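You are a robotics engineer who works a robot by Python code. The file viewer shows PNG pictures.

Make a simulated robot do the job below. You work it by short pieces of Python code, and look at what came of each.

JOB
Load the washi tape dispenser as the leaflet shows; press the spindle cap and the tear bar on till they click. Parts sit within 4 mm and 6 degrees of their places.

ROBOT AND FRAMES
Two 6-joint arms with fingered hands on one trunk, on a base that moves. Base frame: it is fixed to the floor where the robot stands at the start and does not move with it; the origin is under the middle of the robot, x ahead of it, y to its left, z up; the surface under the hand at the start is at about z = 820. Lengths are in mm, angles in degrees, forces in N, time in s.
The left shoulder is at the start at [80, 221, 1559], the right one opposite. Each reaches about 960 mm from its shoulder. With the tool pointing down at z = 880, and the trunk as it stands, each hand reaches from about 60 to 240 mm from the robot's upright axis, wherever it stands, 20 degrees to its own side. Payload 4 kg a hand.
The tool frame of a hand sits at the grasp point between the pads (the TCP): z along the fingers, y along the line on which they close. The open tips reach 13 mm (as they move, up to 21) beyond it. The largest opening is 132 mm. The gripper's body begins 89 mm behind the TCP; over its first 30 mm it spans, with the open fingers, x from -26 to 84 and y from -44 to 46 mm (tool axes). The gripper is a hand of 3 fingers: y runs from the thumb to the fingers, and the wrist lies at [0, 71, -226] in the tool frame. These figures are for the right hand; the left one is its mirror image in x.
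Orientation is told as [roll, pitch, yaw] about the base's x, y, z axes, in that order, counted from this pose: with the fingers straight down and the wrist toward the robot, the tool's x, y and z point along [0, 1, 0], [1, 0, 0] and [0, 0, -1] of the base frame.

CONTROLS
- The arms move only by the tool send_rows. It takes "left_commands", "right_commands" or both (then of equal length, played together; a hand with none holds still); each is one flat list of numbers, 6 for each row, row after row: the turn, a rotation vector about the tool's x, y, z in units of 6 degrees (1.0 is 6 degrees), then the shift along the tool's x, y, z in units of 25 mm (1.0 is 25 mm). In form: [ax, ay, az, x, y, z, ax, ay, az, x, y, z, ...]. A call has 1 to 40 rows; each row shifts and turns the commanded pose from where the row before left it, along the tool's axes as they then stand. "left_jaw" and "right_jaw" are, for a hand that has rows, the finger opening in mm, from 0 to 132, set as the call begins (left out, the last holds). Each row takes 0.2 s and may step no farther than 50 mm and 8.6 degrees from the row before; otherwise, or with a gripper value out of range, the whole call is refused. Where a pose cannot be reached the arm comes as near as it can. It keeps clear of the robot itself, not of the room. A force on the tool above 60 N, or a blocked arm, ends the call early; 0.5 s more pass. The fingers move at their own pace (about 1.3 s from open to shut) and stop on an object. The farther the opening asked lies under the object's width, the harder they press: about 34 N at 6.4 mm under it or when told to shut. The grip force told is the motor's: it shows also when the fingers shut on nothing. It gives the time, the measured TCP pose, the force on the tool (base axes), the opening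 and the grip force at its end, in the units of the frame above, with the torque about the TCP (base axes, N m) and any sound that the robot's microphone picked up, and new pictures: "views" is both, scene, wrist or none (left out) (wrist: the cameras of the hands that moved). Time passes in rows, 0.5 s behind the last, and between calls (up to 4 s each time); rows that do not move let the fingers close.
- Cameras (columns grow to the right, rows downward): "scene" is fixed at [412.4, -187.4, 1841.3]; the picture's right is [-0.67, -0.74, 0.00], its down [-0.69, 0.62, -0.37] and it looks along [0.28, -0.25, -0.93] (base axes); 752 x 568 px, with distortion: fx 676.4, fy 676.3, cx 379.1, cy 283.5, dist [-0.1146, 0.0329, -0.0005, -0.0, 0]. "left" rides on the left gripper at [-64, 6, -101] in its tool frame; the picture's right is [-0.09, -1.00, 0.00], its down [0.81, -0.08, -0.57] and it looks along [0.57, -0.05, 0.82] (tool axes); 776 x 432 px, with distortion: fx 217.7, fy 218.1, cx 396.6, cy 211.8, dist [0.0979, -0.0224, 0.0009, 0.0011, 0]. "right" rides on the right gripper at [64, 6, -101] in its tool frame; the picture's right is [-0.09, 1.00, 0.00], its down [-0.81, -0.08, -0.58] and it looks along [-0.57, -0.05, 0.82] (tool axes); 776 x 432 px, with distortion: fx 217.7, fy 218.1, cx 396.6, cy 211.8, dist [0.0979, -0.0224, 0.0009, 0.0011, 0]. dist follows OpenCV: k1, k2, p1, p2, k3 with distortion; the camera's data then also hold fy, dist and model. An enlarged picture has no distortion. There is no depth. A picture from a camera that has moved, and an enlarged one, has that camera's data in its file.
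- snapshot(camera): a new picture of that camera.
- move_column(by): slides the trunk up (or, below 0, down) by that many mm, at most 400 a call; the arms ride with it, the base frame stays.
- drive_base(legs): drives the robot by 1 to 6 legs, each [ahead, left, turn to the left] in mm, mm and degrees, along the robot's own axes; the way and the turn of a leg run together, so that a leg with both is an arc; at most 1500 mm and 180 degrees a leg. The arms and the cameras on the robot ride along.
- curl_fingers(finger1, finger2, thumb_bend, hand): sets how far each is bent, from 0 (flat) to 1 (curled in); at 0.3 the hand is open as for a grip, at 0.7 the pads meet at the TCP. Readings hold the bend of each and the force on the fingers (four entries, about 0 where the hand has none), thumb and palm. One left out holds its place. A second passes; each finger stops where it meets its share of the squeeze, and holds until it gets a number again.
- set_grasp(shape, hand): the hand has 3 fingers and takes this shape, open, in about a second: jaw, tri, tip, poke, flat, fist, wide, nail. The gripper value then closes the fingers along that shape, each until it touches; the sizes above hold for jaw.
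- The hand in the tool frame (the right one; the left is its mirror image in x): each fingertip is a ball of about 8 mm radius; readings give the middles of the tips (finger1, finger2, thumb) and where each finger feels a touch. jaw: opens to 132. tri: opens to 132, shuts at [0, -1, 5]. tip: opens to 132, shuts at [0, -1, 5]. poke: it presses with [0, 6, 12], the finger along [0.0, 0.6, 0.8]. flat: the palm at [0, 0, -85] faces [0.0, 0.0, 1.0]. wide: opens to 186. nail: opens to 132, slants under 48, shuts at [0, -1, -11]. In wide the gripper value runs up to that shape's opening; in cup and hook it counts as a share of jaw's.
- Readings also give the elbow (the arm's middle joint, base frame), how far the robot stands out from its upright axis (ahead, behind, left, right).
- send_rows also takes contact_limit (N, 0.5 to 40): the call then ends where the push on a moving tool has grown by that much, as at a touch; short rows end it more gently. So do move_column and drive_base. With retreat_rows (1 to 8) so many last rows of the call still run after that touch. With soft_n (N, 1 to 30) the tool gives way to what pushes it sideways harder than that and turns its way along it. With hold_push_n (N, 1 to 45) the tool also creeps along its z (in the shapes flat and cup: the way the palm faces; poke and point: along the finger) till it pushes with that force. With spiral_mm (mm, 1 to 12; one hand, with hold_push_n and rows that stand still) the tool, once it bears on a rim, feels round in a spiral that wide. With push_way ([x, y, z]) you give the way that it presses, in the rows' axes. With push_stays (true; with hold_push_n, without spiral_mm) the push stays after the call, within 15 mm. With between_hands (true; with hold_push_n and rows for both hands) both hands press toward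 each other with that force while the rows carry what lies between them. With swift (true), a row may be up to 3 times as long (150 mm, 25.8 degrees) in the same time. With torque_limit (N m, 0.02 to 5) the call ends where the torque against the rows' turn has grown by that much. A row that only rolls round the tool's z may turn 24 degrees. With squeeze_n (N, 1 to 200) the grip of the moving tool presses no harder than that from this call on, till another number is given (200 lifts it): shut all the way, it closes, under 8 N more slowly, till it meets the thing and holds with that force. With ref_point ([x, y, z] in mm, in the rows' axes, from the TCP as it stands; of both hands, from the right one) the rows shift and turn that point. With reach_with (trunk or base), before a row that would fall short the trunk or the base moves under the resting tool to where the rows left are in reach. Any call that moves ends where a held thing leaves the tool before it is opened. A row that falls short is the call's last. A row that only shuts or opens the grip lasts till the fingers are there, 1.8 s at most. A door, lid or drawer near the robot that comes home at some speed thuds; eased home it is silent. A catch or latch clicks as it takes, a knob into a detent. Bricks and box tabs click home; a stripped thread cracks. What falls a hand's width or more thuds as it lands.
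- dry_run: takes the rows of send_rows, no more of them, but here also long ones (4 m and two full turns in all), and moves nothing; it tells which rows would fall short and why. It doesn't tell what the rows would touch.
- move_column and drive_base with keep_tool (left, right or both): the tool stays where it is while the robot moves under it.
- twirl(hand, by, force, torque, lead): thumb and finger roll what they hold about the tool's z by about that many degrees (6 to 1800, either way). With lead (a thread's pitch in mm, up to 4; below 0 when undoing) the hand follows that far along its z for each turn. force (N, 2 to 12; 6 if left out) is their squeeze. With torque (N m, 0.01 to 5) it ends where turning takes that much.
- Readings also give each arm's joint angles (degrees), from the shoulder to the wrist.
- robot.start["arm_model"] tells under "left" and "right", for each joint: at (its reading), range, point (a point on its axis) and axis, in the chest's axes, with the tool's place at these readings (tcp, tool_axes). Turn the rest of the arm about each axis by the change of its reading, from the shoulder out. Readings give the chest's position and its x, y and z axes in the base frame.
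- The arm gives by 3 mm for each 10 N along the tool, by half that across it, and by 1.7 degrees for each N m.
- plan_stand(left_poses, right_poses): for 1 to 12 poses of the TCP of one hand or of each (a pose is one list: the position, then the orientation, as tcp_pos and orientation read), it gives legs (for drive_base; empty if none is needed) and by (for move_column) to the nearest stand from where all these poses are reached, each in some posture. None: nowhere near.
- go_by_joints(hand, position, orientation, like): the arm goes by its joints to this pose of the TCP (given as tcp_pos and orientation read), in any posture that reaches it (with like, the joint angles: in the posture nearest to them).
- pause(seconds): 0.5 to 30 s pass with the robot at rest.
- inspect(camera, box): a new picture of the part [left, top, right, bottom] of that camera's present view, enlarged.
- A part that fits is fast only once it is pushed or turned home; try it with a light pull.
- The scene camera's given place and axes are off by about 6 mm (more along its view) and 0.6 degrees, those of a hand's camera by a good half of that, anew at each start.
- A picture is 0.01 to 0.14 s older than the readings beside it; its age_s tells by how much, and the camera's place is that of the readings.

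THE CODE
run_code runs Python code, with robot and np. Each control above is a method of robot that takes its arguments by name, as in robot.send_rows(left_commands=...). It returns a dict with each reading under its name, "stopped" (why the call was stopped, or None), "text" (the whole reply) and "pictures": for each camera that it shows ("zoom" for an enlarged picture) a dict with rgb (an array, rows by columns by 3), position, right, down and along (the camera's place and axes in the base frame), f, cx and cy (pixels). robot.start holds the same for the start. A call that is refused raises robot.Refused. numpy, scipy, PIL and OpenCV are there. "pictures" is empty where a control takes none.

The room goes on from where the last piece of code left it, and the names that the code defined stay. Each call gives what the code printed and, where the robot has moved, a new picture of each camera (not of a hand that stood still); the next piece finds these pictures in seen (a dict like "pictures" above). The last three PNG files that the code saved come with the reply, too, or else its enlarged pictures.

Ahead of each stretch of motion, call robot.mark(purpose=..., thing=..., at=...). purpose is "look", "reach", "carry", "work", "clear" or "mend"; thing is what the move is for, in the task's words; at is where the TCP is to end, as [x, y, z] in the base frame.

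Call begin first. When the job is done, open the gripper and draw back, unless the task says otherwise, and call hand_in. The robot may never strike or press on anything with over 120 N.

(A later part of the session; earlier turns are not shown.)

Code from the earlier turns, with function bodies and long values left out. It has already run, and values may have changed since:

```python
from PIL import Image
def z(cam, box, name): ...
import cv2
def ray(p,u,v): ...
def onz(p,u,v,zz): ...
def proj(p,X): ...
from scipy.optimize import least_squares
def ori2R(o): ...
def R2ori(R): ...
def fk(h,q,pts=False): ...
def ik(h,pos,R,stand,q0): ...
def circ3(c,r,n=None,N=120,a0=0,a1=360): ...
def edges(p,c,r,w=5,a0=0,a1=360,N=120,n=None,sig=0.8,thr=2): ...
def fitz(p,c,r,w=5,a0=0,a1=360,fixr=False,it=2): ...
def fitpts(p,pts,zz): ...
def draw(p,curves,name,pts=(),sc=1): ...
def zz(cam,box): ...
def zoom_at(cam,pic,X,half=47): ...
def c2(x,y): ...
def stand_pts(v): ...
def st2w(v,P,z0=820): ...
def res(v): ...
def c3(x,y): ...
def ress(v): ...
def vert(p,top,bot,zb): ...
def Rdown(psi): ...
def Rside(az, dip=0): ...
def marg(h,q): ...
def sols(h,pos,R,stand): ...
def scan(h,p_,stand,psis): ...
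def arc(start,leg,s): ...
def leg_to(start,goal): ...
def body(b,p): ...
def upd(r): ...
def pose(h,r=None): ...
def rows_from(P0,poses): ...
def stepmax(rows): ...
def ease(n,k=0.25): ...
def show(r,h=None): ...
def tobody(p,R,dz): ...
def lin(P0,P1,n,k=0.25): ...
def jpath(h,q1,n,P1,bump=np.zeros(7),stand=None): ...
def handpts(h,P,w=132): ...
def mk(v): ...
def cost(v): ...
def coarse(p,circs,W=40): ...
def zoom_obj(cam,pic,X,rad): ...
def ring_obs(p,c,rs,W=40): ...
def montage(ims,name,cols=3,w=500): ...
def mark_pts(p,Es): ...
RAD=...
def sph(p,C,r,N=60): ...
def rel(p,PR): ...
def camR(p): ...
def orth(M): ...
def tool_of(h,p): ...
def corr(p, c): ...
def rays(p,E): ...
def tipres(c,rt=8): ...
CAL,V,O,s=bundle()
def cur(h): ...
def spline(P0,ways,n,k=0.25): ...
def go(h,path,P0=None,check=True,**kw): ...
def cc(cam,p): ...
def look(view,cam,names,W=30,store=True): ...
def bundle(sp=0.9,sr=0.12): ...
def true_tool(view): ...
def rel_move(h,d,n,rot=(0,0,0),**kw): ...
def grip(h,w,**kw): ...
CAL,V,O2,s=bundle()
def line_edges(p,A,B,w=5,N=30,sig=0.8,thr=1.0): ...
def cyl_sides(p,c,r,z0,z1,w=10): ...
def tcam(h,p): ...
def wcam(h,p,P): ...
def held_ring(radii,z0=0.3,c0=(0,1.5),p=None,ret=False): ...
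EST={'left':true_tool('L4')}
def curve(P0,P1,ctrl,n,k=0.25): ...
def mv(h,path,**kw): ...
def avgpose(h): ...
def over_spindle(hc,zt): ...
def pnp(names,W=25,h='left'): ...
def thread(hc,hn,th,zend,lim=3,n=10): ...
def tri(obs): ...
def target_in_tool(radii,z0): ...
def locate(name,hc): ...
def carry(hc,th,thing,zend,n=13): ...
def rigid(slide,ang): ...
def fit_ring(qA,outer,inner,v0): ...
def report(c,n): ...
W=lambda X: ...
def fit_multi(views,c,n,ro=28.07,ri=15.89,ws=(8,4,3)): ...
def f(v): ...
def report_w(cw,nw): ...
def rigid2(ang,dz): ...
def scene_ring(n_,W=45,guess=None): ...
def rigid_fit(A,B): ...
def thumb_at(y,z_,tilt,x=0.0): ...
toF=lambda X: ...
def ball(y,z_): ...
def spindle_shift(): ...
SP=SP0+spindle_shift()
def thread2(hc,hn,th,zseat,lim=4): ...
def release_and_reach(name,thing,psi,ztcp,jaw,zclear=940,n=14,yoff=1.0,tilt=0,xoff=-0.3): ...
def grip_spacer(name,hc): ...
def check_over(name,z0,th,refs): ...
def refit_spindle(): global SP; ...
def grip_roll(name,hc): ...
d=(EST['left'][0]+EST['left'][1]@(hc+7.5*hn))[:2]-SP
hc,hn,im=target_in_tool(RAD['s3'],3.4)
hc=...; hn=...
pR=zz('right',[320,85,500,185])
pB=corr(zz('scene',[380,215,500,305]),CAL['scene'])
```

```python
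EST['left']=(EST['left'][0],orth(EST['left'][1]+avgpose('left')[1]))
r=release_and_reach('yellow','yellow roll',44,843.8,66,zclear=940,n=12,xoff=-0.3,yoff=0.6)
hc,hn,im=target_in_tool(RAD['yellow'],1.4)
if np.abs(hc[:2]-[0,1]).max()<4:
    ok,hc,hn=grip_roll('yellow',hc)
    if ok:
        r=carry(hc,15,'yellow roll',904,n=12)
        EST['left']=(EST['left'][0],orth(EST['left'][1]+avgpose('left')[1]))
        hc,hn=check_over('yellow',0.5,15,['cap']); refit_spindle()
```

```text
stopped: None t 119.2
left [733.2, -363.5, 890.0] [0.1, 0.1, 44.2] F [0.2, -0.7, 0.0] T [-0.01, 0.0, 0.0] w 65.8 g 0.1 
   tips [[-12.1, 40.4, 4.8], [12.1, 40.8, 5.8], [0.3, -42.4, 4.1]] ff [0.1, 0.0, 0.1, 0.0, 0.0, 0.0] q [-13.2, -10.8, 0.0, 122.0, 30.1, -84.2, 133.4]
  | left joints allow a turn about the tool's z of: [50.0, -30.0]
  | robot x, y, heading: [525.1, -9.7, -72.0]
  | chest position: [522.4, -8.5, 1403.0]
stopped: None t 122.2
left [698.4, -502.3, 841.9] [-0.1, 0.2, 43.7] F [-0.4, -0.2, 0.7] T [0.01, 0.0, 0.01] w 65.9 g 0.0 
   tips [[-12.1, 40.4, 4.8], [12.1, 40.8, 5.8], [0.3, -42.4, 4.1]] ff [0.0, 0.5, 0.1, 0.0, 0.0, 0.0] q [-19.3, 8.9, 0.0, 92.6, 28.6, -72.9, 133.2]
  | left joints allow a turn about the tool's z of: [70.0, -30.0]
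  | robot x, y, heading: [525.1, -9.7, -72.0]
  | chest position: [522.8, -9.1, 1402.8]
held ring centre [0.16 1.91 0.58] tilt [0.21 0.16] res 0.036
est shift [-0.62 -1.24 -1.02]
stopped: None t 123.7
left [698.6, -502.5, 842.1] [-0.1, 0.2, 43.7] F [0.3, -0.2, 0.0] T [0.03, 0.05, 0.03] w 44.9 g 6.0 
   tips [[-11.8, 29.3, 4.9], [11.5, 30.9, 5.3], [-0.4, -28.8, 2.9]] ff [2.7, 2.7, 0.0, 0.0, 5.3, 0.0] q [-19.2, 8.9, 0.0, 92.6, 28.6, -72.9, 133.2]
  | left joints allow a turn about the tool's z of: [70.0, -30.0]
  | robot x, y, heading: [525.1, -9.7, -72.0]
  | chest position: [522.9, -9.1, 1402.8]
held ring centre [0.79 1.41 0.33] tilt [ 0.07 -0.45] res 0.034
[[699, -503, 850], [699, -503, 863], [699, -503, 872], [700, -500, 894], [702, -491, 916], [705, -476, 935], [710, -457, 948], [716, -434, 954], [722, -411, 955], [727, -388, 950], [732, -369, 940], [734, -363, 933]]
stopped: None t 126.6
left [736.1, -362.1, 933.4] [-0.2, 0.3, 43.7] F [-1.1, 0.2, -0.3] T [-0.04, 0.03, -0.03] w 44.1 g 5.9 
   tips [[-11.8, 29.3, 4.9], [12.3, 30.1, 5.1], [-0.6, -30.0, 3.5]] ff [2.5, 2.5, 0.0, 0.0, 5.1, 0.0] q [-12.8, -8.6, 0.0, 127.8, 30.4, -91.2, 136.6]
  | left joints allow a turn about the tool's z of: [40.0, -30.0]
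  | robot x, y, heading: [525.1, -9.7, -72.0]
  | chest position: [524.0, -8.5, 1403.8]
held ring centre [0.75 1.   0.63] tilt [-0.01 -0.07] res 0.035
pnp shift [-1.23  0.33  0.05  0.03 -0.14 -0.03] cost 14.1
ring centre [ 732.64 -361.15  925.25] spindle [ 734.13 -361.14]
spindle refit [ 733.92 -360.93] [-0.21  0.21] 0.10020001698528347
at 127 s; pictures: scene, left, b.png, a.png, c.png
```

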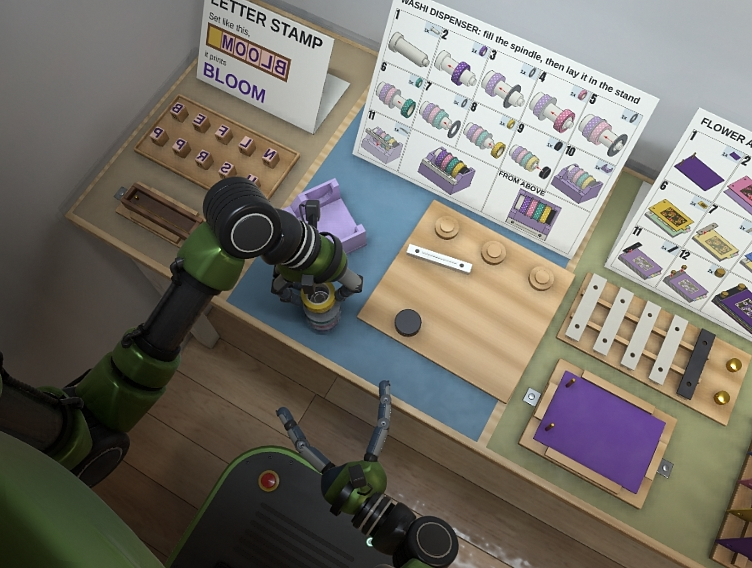

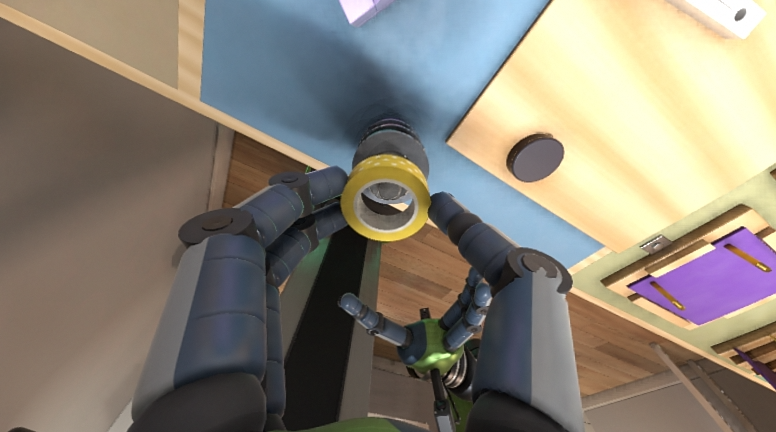

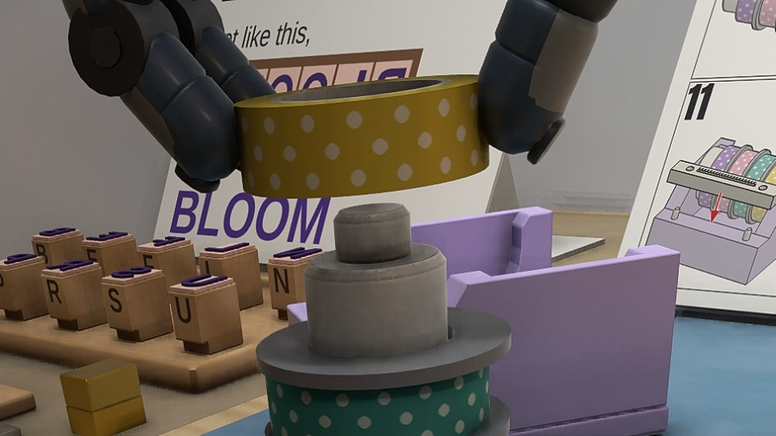

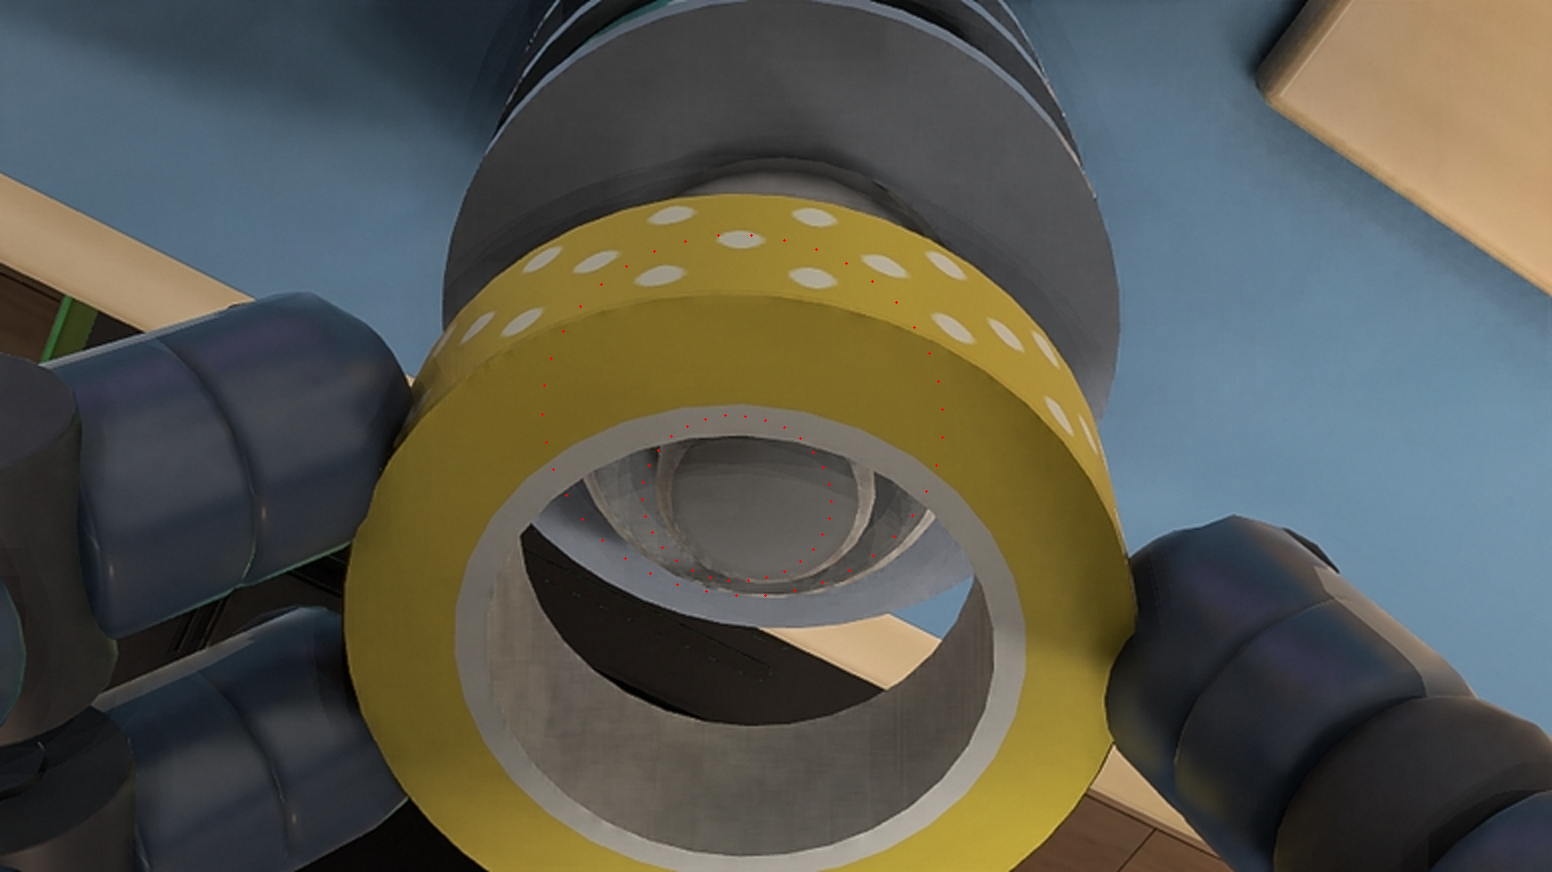

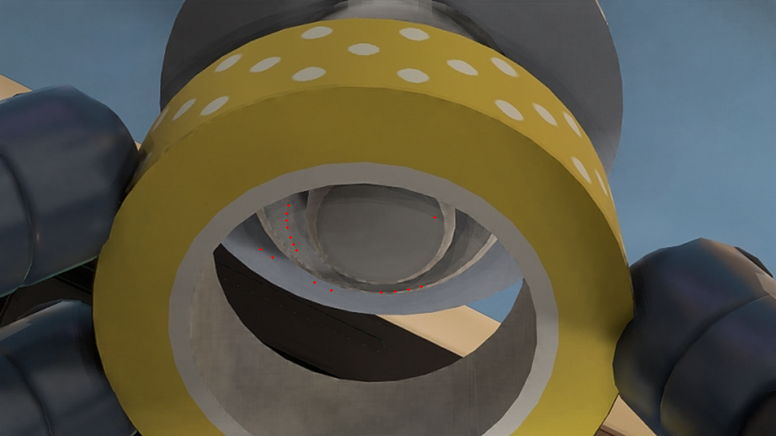

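```python
SPs=np.array([733.7,-361.5]); EST['left']=(EST['left'][0]+[0,0,0.4],EST['left'][1])
q=wcam('left',zz('left',[325,132,455,232]),EST['left']); SP=onz(q,765/2,497/2,914)[:2]; print(SP)
refit_spindle(); EST['left']=(EST['left'][0]+np.r_[SPs-SP,0],EST['left'][1]); SP=SPs.copy()
d=(EST['left'][0]+EST['left'][1]@(hc+7.5*hn))[:2]-SP; print(d,'lateral for right cam (left +)',d@[0.485,0.875],'seen',(370.0-(236+489)/2)/5.1-0.9)
if np.linalg.norm(d)<3:
    r=thread2(hc,hn,15,887.8,lim=3)
    pR=zz('right',[320,85,500,185]); Image.fromarray(pR['rgb']).save('b.png')
```

```text
[ 732.78 -362.67]
spindle refit [ 732.64 -362.47] [-0.14  0.2 ] 0.07966185379572543
[0.   1.32] lateral for right cam (left +) 1.153928593383333 seen 0.5705882352941177
stopped: None t 128.4
left [734.7, -363.4, 902.4] [-0.1, 0.2, 43.7] F [0.0, 0.6, -0.7] T [-0.01, 0.0, -0.03] w 44.1 g 6.0 
   tips [[-11.8, 29.3, 4.9], [12.3, 30.1, 5.1], [-0.6, -30.0, 3.5]] ff [2.6, 2.6, 0.0, 0.0, 5.2, 0.0] q [-12.9, -10.1, 0.0, 123.7, 30.4, -86.5, 133.9]
  | left joints allow a turn about the tool's z of: [40.0, -30.0]
  | robot x, y, heading: [525.1, -9.7, -72.0]
  | chest position: [524.0, -8.6, 1403.8]
at 128 s; pictures: scene, left, c.png, b.png
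```

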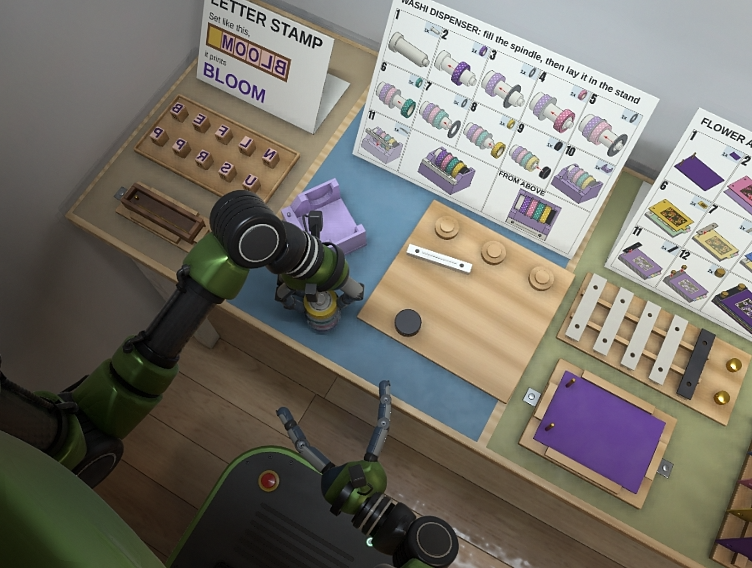

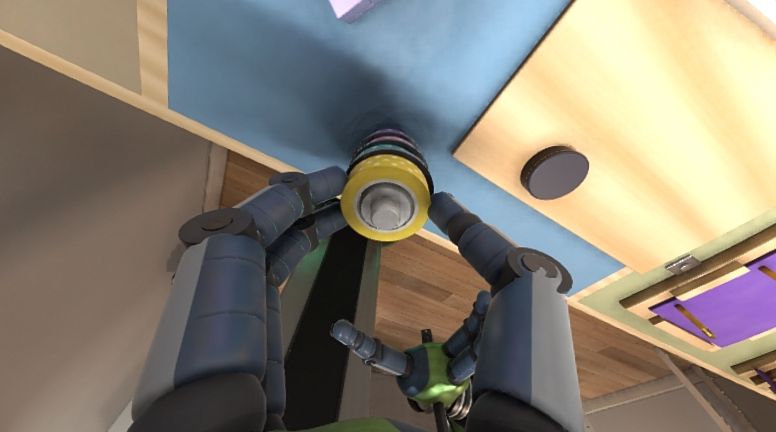

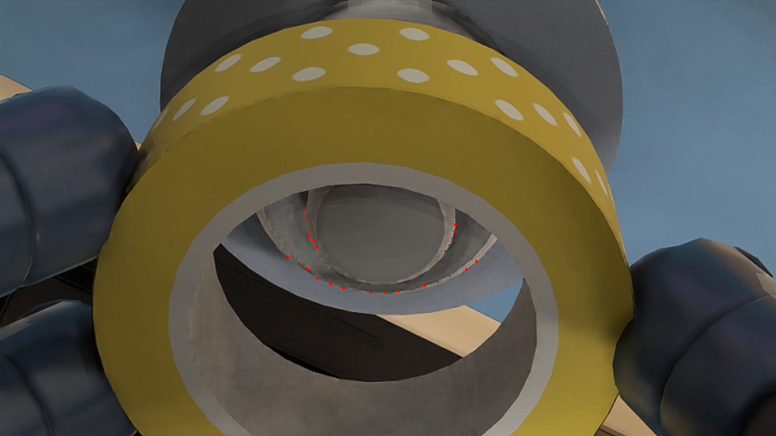

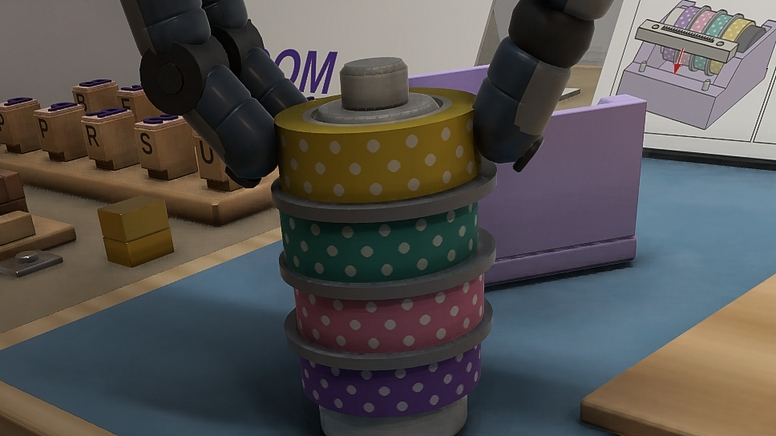

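```python
EST['left']=(EST['left'][0],orth(EST['left'][1]+avgpose('left')[1]))
REF=dict(pose=EST['left'],stub=zz('left',[320,120,460,250]),full=robot.snapshot(camera='left')['pictures']['left'],tray=zz('left',[420,115,550,187]),stand=zz('left',[290,0,420,72]))
Image.fromarray(cv2.resize(REF['stub']['rgb'],None,fx=2,fy=2)).save('c.png')
r=release_and_reach('cap','spindle cap',44,843.6,58,zclear=944,n=12,xoff=-0.3,yoff=0.6)
pc_=zz('left',[300,145,470,240]); q=wcam('left',pc_,EST['left'])
draw(q,[circ3(O['cap'],19.8,None,40),circ3(O['cap']-[0,0,1.2],21,None,40),circ3(O['cap']-[0,0,14],21,None,40)],'a.png',sc=2)
pR=zz('right',[320,85,500,185]); Image.fromarray(pR['rgb']).save('b.png')
```

```text
stopped: None t 129.6
left [734.7, -363.3, 902.3] [-0.1, 0.2, 43.7] F [-0.2, 0.0, 0.5] T [0.02, -0.01, -0.02] w 57.3 g 0.1 
   tips [[-11.5, 37.6, 6.0], [11.7, 35.7, 4.9], [-0.1, -38.0, 3.9]] ff [0.0, 0.1, 0.0, 0.1, 0.0, 0.0] q [-12.9, -10.1, 0.0, 123.7, 30.3, -86.4, 133.9]
  | left joints allow a turn about the tool's z of: [40.0, -30.0]
  | robot x, y, heading: [525.1, -9.7, -72.0]
  | chest position: [524.0, -8.6, 1403.8]
stopped: None t 132.4
left [636.4, -455.2, 843.8] [0.4, 0.2, 43.6] F [-0.8, -0.3, -0.1] T [0.0, 0.0, -0.01] w 57.5 g 0.1 
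   tips [[-11.5, 37.6, 6.0], [11.7, 35.7, 4.9], [-0.1, -38.0, 3.9]] ff [0.1, 0.0, 0.0, 0.0, 0.0, 0.0] q [-28.3, 2.6, 0.0, 100.4, 24.1, -70.5, 142.5]
  | left joints allow a turn about the tool's z of: [80.0, -20.0]
  | robot x, y, heading: [525.1, -9.7, -72.0]
  | chest position: [522.5, -8.7, 1402.4]
at 132 s; pictures: scene, left, c.png, a.png, b.png
```

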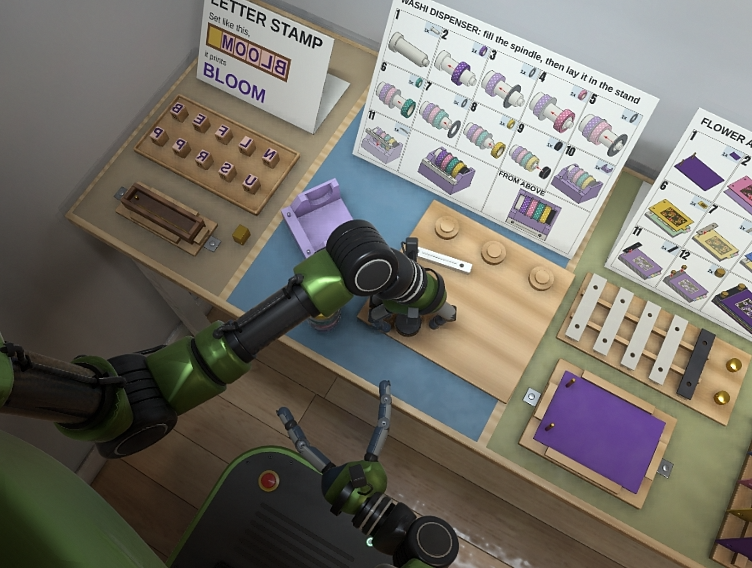

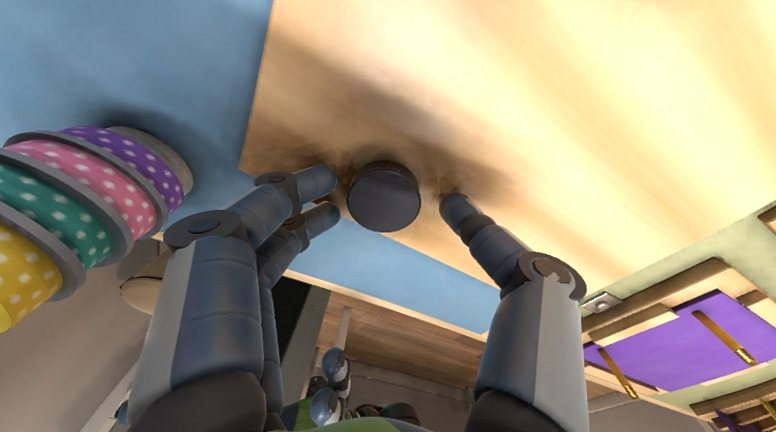

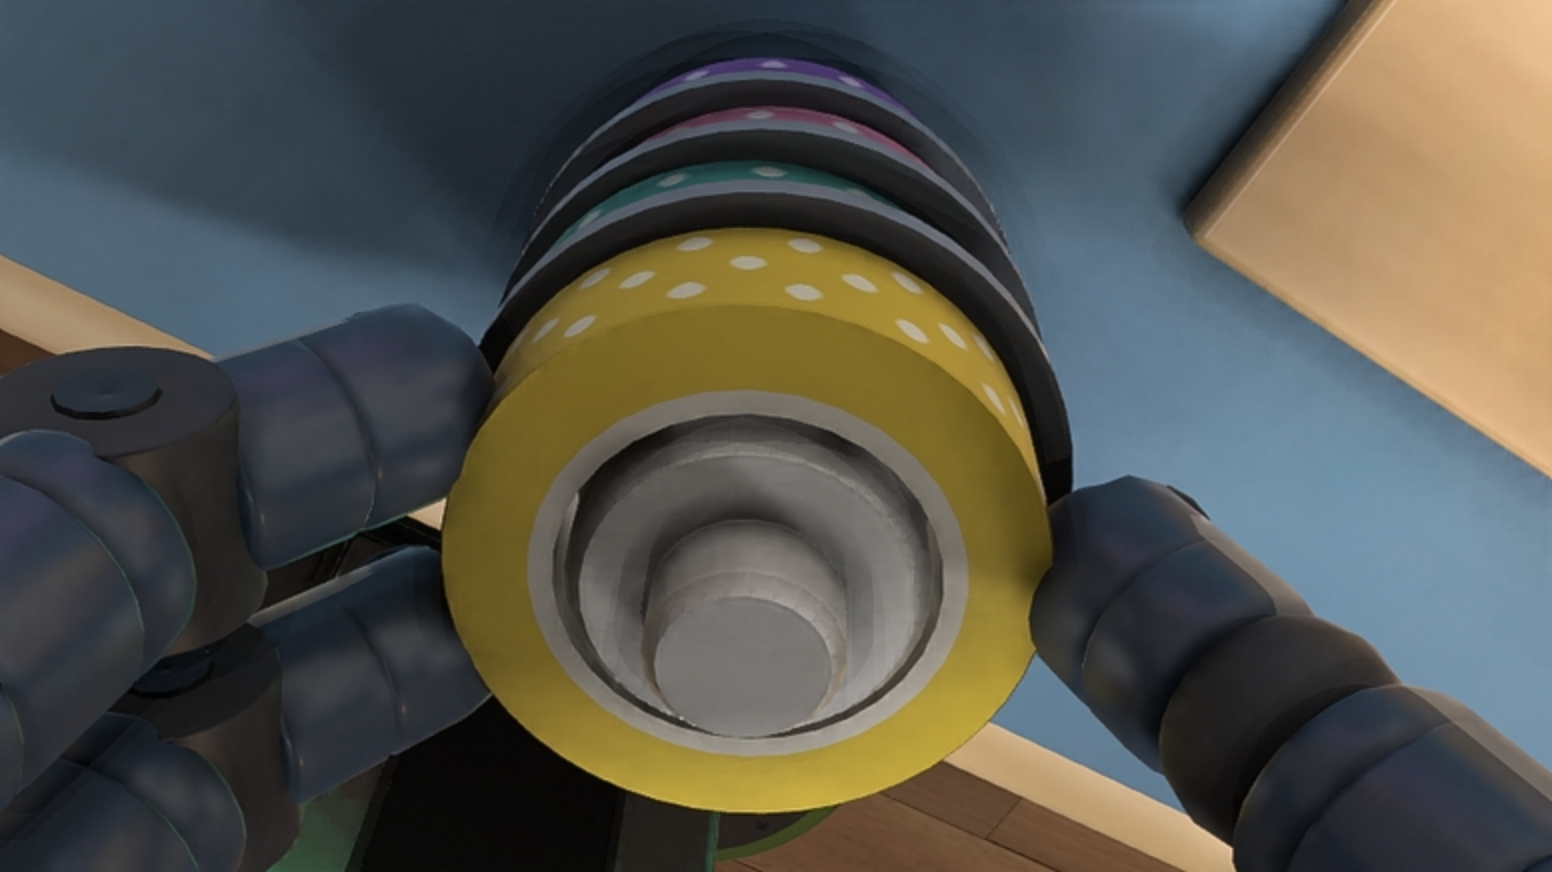

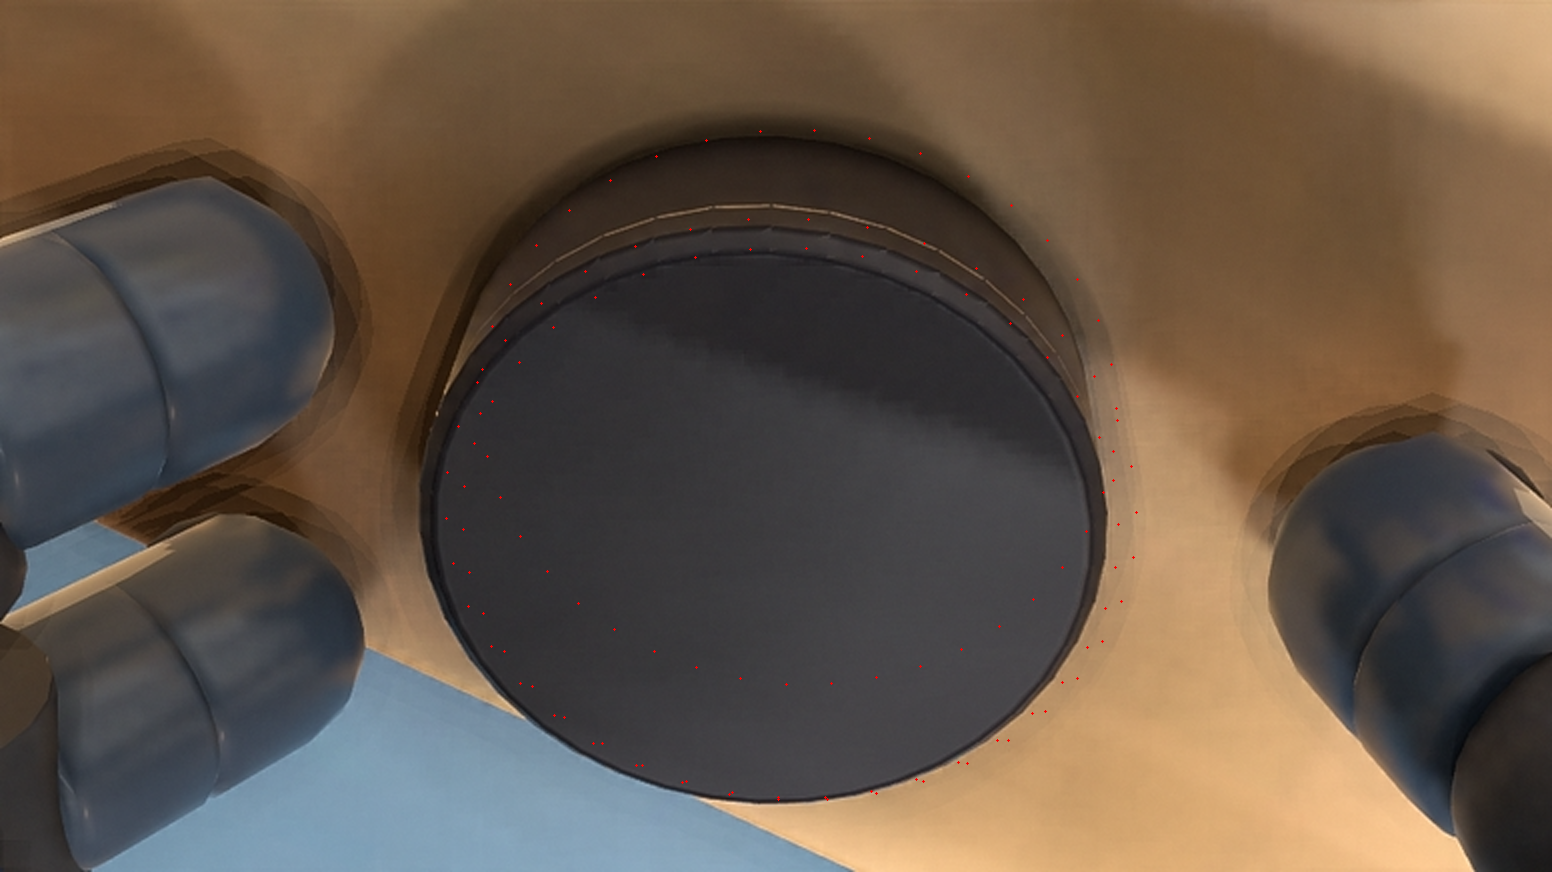

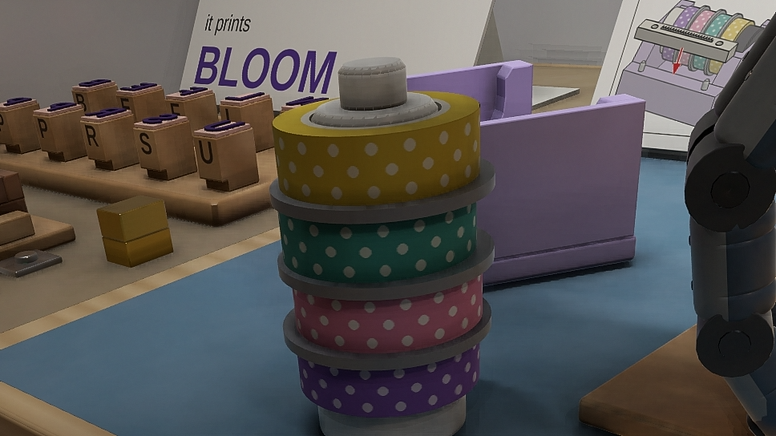

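```python
def fit_cap(c0,ws=(16,5,3),tilt=True):
    p=zz('left',[310,147,460,240]); q=tcam('left',p); c=np.array(c0,float); n=np.array([0,0,1.])
    # in the tool frame circ3(n=None) angles: 0 = +x (far side), 180 = camera side
    arcs=[(21.0,1.3,-75,75),(21.0,14.0,135,225),(19.75,0,120,240),(21.0,4.0,140,220)]
    for i,w in enumerate(ws):
        use=arcs[:2] if i==0 else arcs[:3]
        Es=[edges(q,c+n*h,r_,w,a0=a,a1=b,N=60,thr=0.6) for r_,h,a,b in use]
        def f(v):
            nn=np.array([v[3],v[4],1.]); nn/=np.linalg.norm(nn); out=[]
            for E,(r_,h,a,b) in zip(Es,use):
                D=rays(q,E); cc_=v[:3]+nn*h; X=q['position']+D*(((cc_-q['position'])@nn)/(D@nn))[:,None]; out.append(np.linalg.norm(X-cc_,axis=1)-r_)
            return np.r_[np.concatenate(out),v[3:]*(10 if tilt else 300),(v[2]-c0[2])*0.2]
        s=least_squares(f,np.r_[c,n[:2]/n[2]],loss='cauchy',f_scale=0.1); c=s.x[:3]; n=np.array([s.x[3],s.x[4],1.]); n/=np.linalg.norm(n)
    print('cap top centre',c,'tilt',np.degrees(n[:2]),'res',np.median(np.abs(s.fun)).round(3))
    draw(q,[circ3(c+n*h,r_,n,40) for r_,h,a,b in arcs],'a.png',sc=2); return c,n
c_free,n_free=fit_cap([-0.2,2.2,2.3]); locate('cap',c_free)
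robot.mark(purpose='reach',thing='spindle cap',at=[float(x) for x in EST['left'][0]])
P0=EST['left']; mv('left',[(P0[0]+P0[1]@np.array([0.0,1.2,max(0,c_free[2]-1.7)]),P0[1])]) if c_free[2]>2.6 else None
r=upd(robot.send_rows(left_commands=[0.]*6,left_jaw=32,squeeze_n=12)); show(r,'left')
hc,hn=fit_cap([0,1.2,1.8])
```

```text
cap top centre [0.2  2.2  2.52] tilt [0.69 0.6 ] res 0.037
est shift [-0.8  -1.47  0.22]
stopped: None t 133.4
left [636.4, -455.2, 843.7] [0.4, 0.2, 43.6] F [0.0, 0.9, -0.2] T [-0.01, 0.02, 0.0] w 36.6 g 12.1 
   tips [[-11.8, 26.4, 5.2], [11.9, 26.0, 4.9], [-0.1, -25.4, 3.2]] ff [5.0, 5.1, 0.0, 0.0, 10.0, 0.0] q [-28.3, 2.6, 0.0, 100.4, 24.1, -70.4, 142.5]
  | left joints allow a turn about the tool's z of: [80.0, -20.0]
  | robot x, y, heading: [525.1, -9.7, -72.0]
  | chest position: [522.5, -8.7, 1402.4]
cap top centre [-0.29  1.16  1.01] tilt [ 0.27 -0.74] res 0.056
at 133 s; pictures: scene, left, a.png
```

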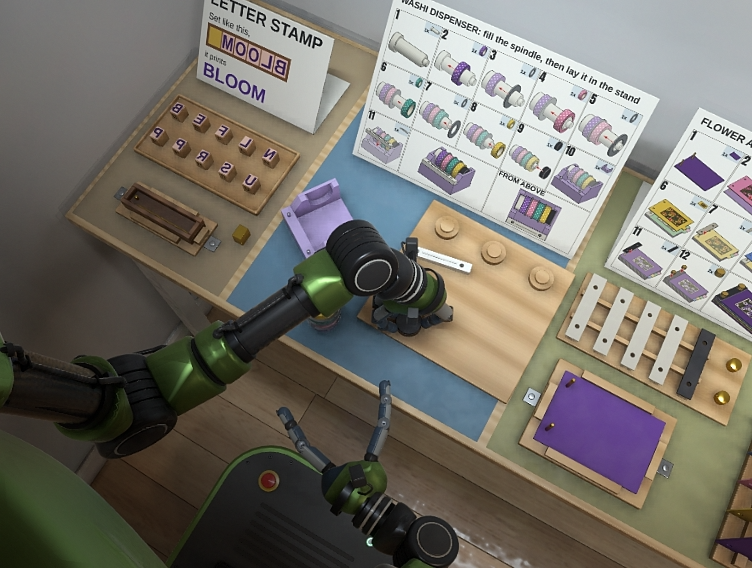

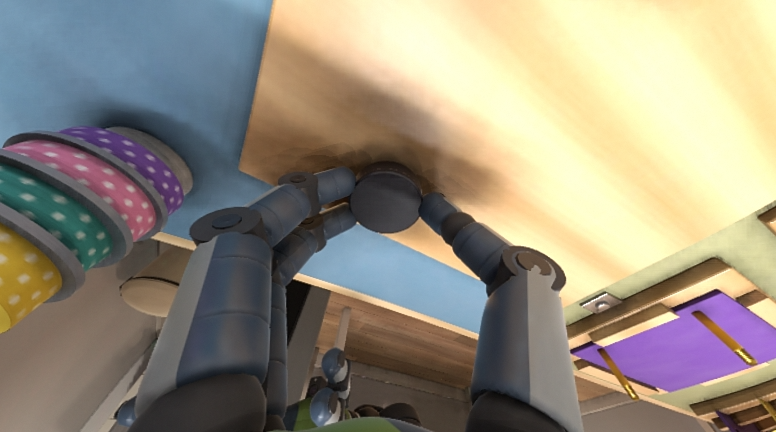

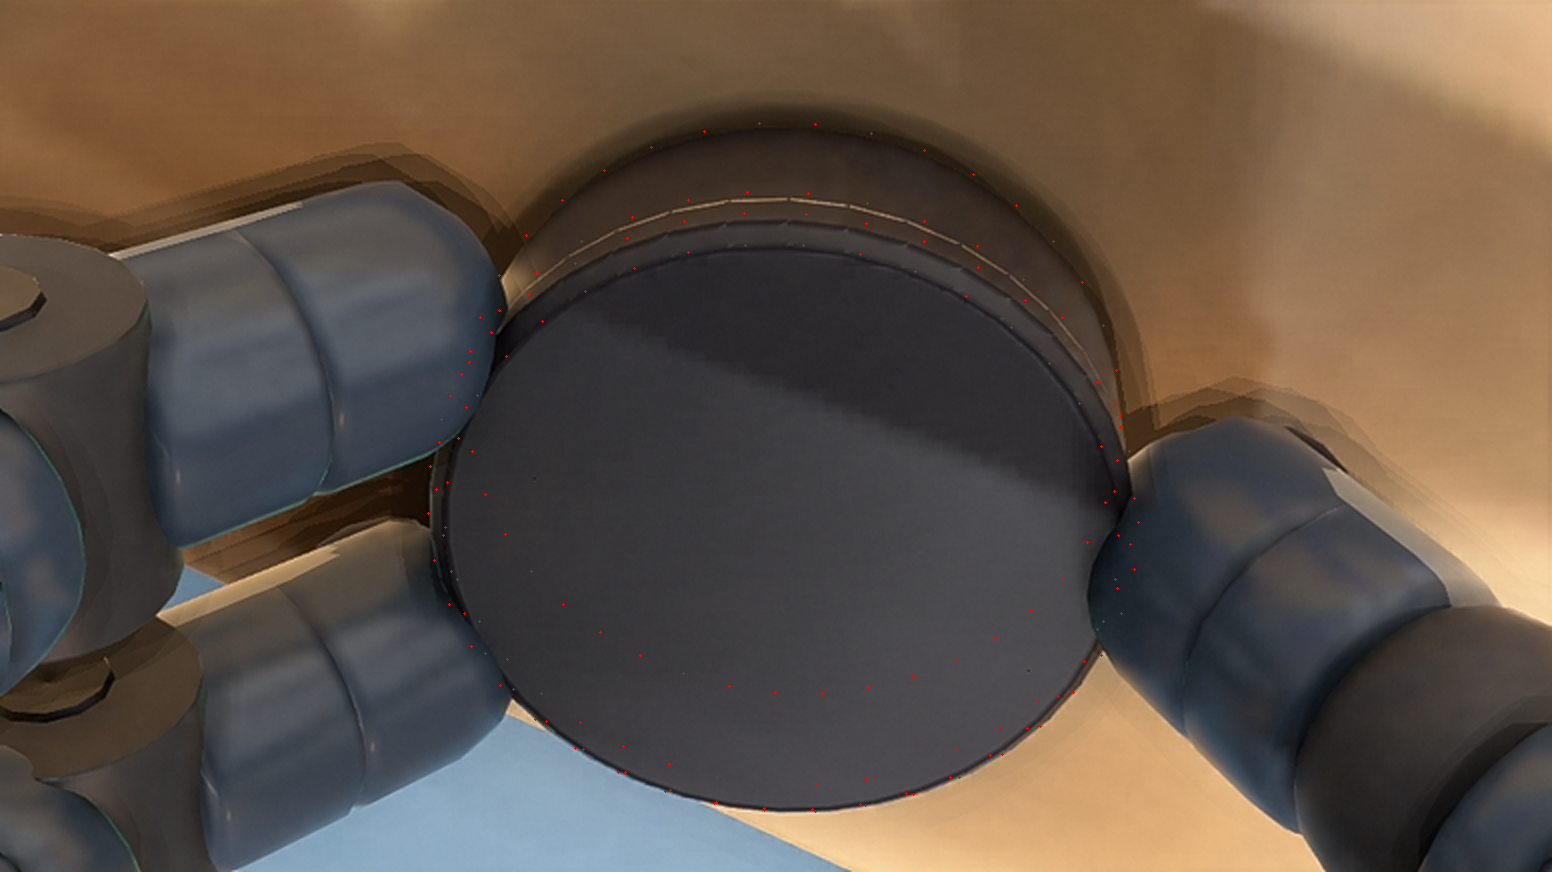

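```python
EST['left']=(EST['left'][0],orth(EST['left'][1]+avgpose('left')[1]))
P0=EST['left']; P1=over_spindle(hc,932.5); d=np.r_[(P1[0]-P0[0])[:2],0]; d/=np.linalg.norm(d)
path=curve(P0,P1,[P0[0]+[0,0,80],np.r_[P0[0][:2],P1[0][2]+45]+d*10,P1[0]-d*25+[0,0,32]],12,k=0.25); print([np.round(p[0]).astype(int).tolist() for p in path])
robot.mark(purpose='carry',thing='spindle cap',at=[734,-362,920])
r=mv('left',path)
hc,hn=fit_cap([0,1.2,0.8])
pR=zz('right',[345,68,475,140]); Image.fromarray(cv2.resize(pR['rgb'],None,fx=2,fy=2)).save('b.png')
ps=zz('left',[320,110,460,240]); Image.fromarray(cv2.resize(ps['rgb'],None,fx=2,fy=2)).save('c.png')
```

```text
[[635, -454, 851], [635, -454, 866], [636, -453, 887], [640, -450, 909], [647, -443, 930], [658, -432, 945], [673, -418, 954], [689, -403, 956], [705, -388, 953], [720, -374, 946], [729, -365, 938], [733, -362, 932]]
stopped: None t 136.3
left [734.9, -362.8, 933.7] [0.3, 0.3, 44.1] F [0.5, 0.3, 0.9] T [-0.03, 0.0, 0.03] w 35.9 g 11.7 
   tips [[-12.0, 24.0, 4.9], [12.1, 25.2, 5.4], [-0.1, -25.4, 3.2]] ff [4.7, 4.9, 0.0, 0.0, 9.0, 0.1] q [-12.7, -8.7, 0.0, 127.5, 30.5, -91.0, 137.0]
  | left joints allow a turn about the tool's z of: [40.0, -30.0]
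  | robot x, y, heading: [525.1, -9.7, -72.0]
  | chest position: [522.8, -8.3, 1402.4]
cap top centre [0.12 0.1  3.29] tilt [ 2.83 -0.4 ] res 0.126
at 136 s; pictures: scene, left, a.png, b.png, c.png
```

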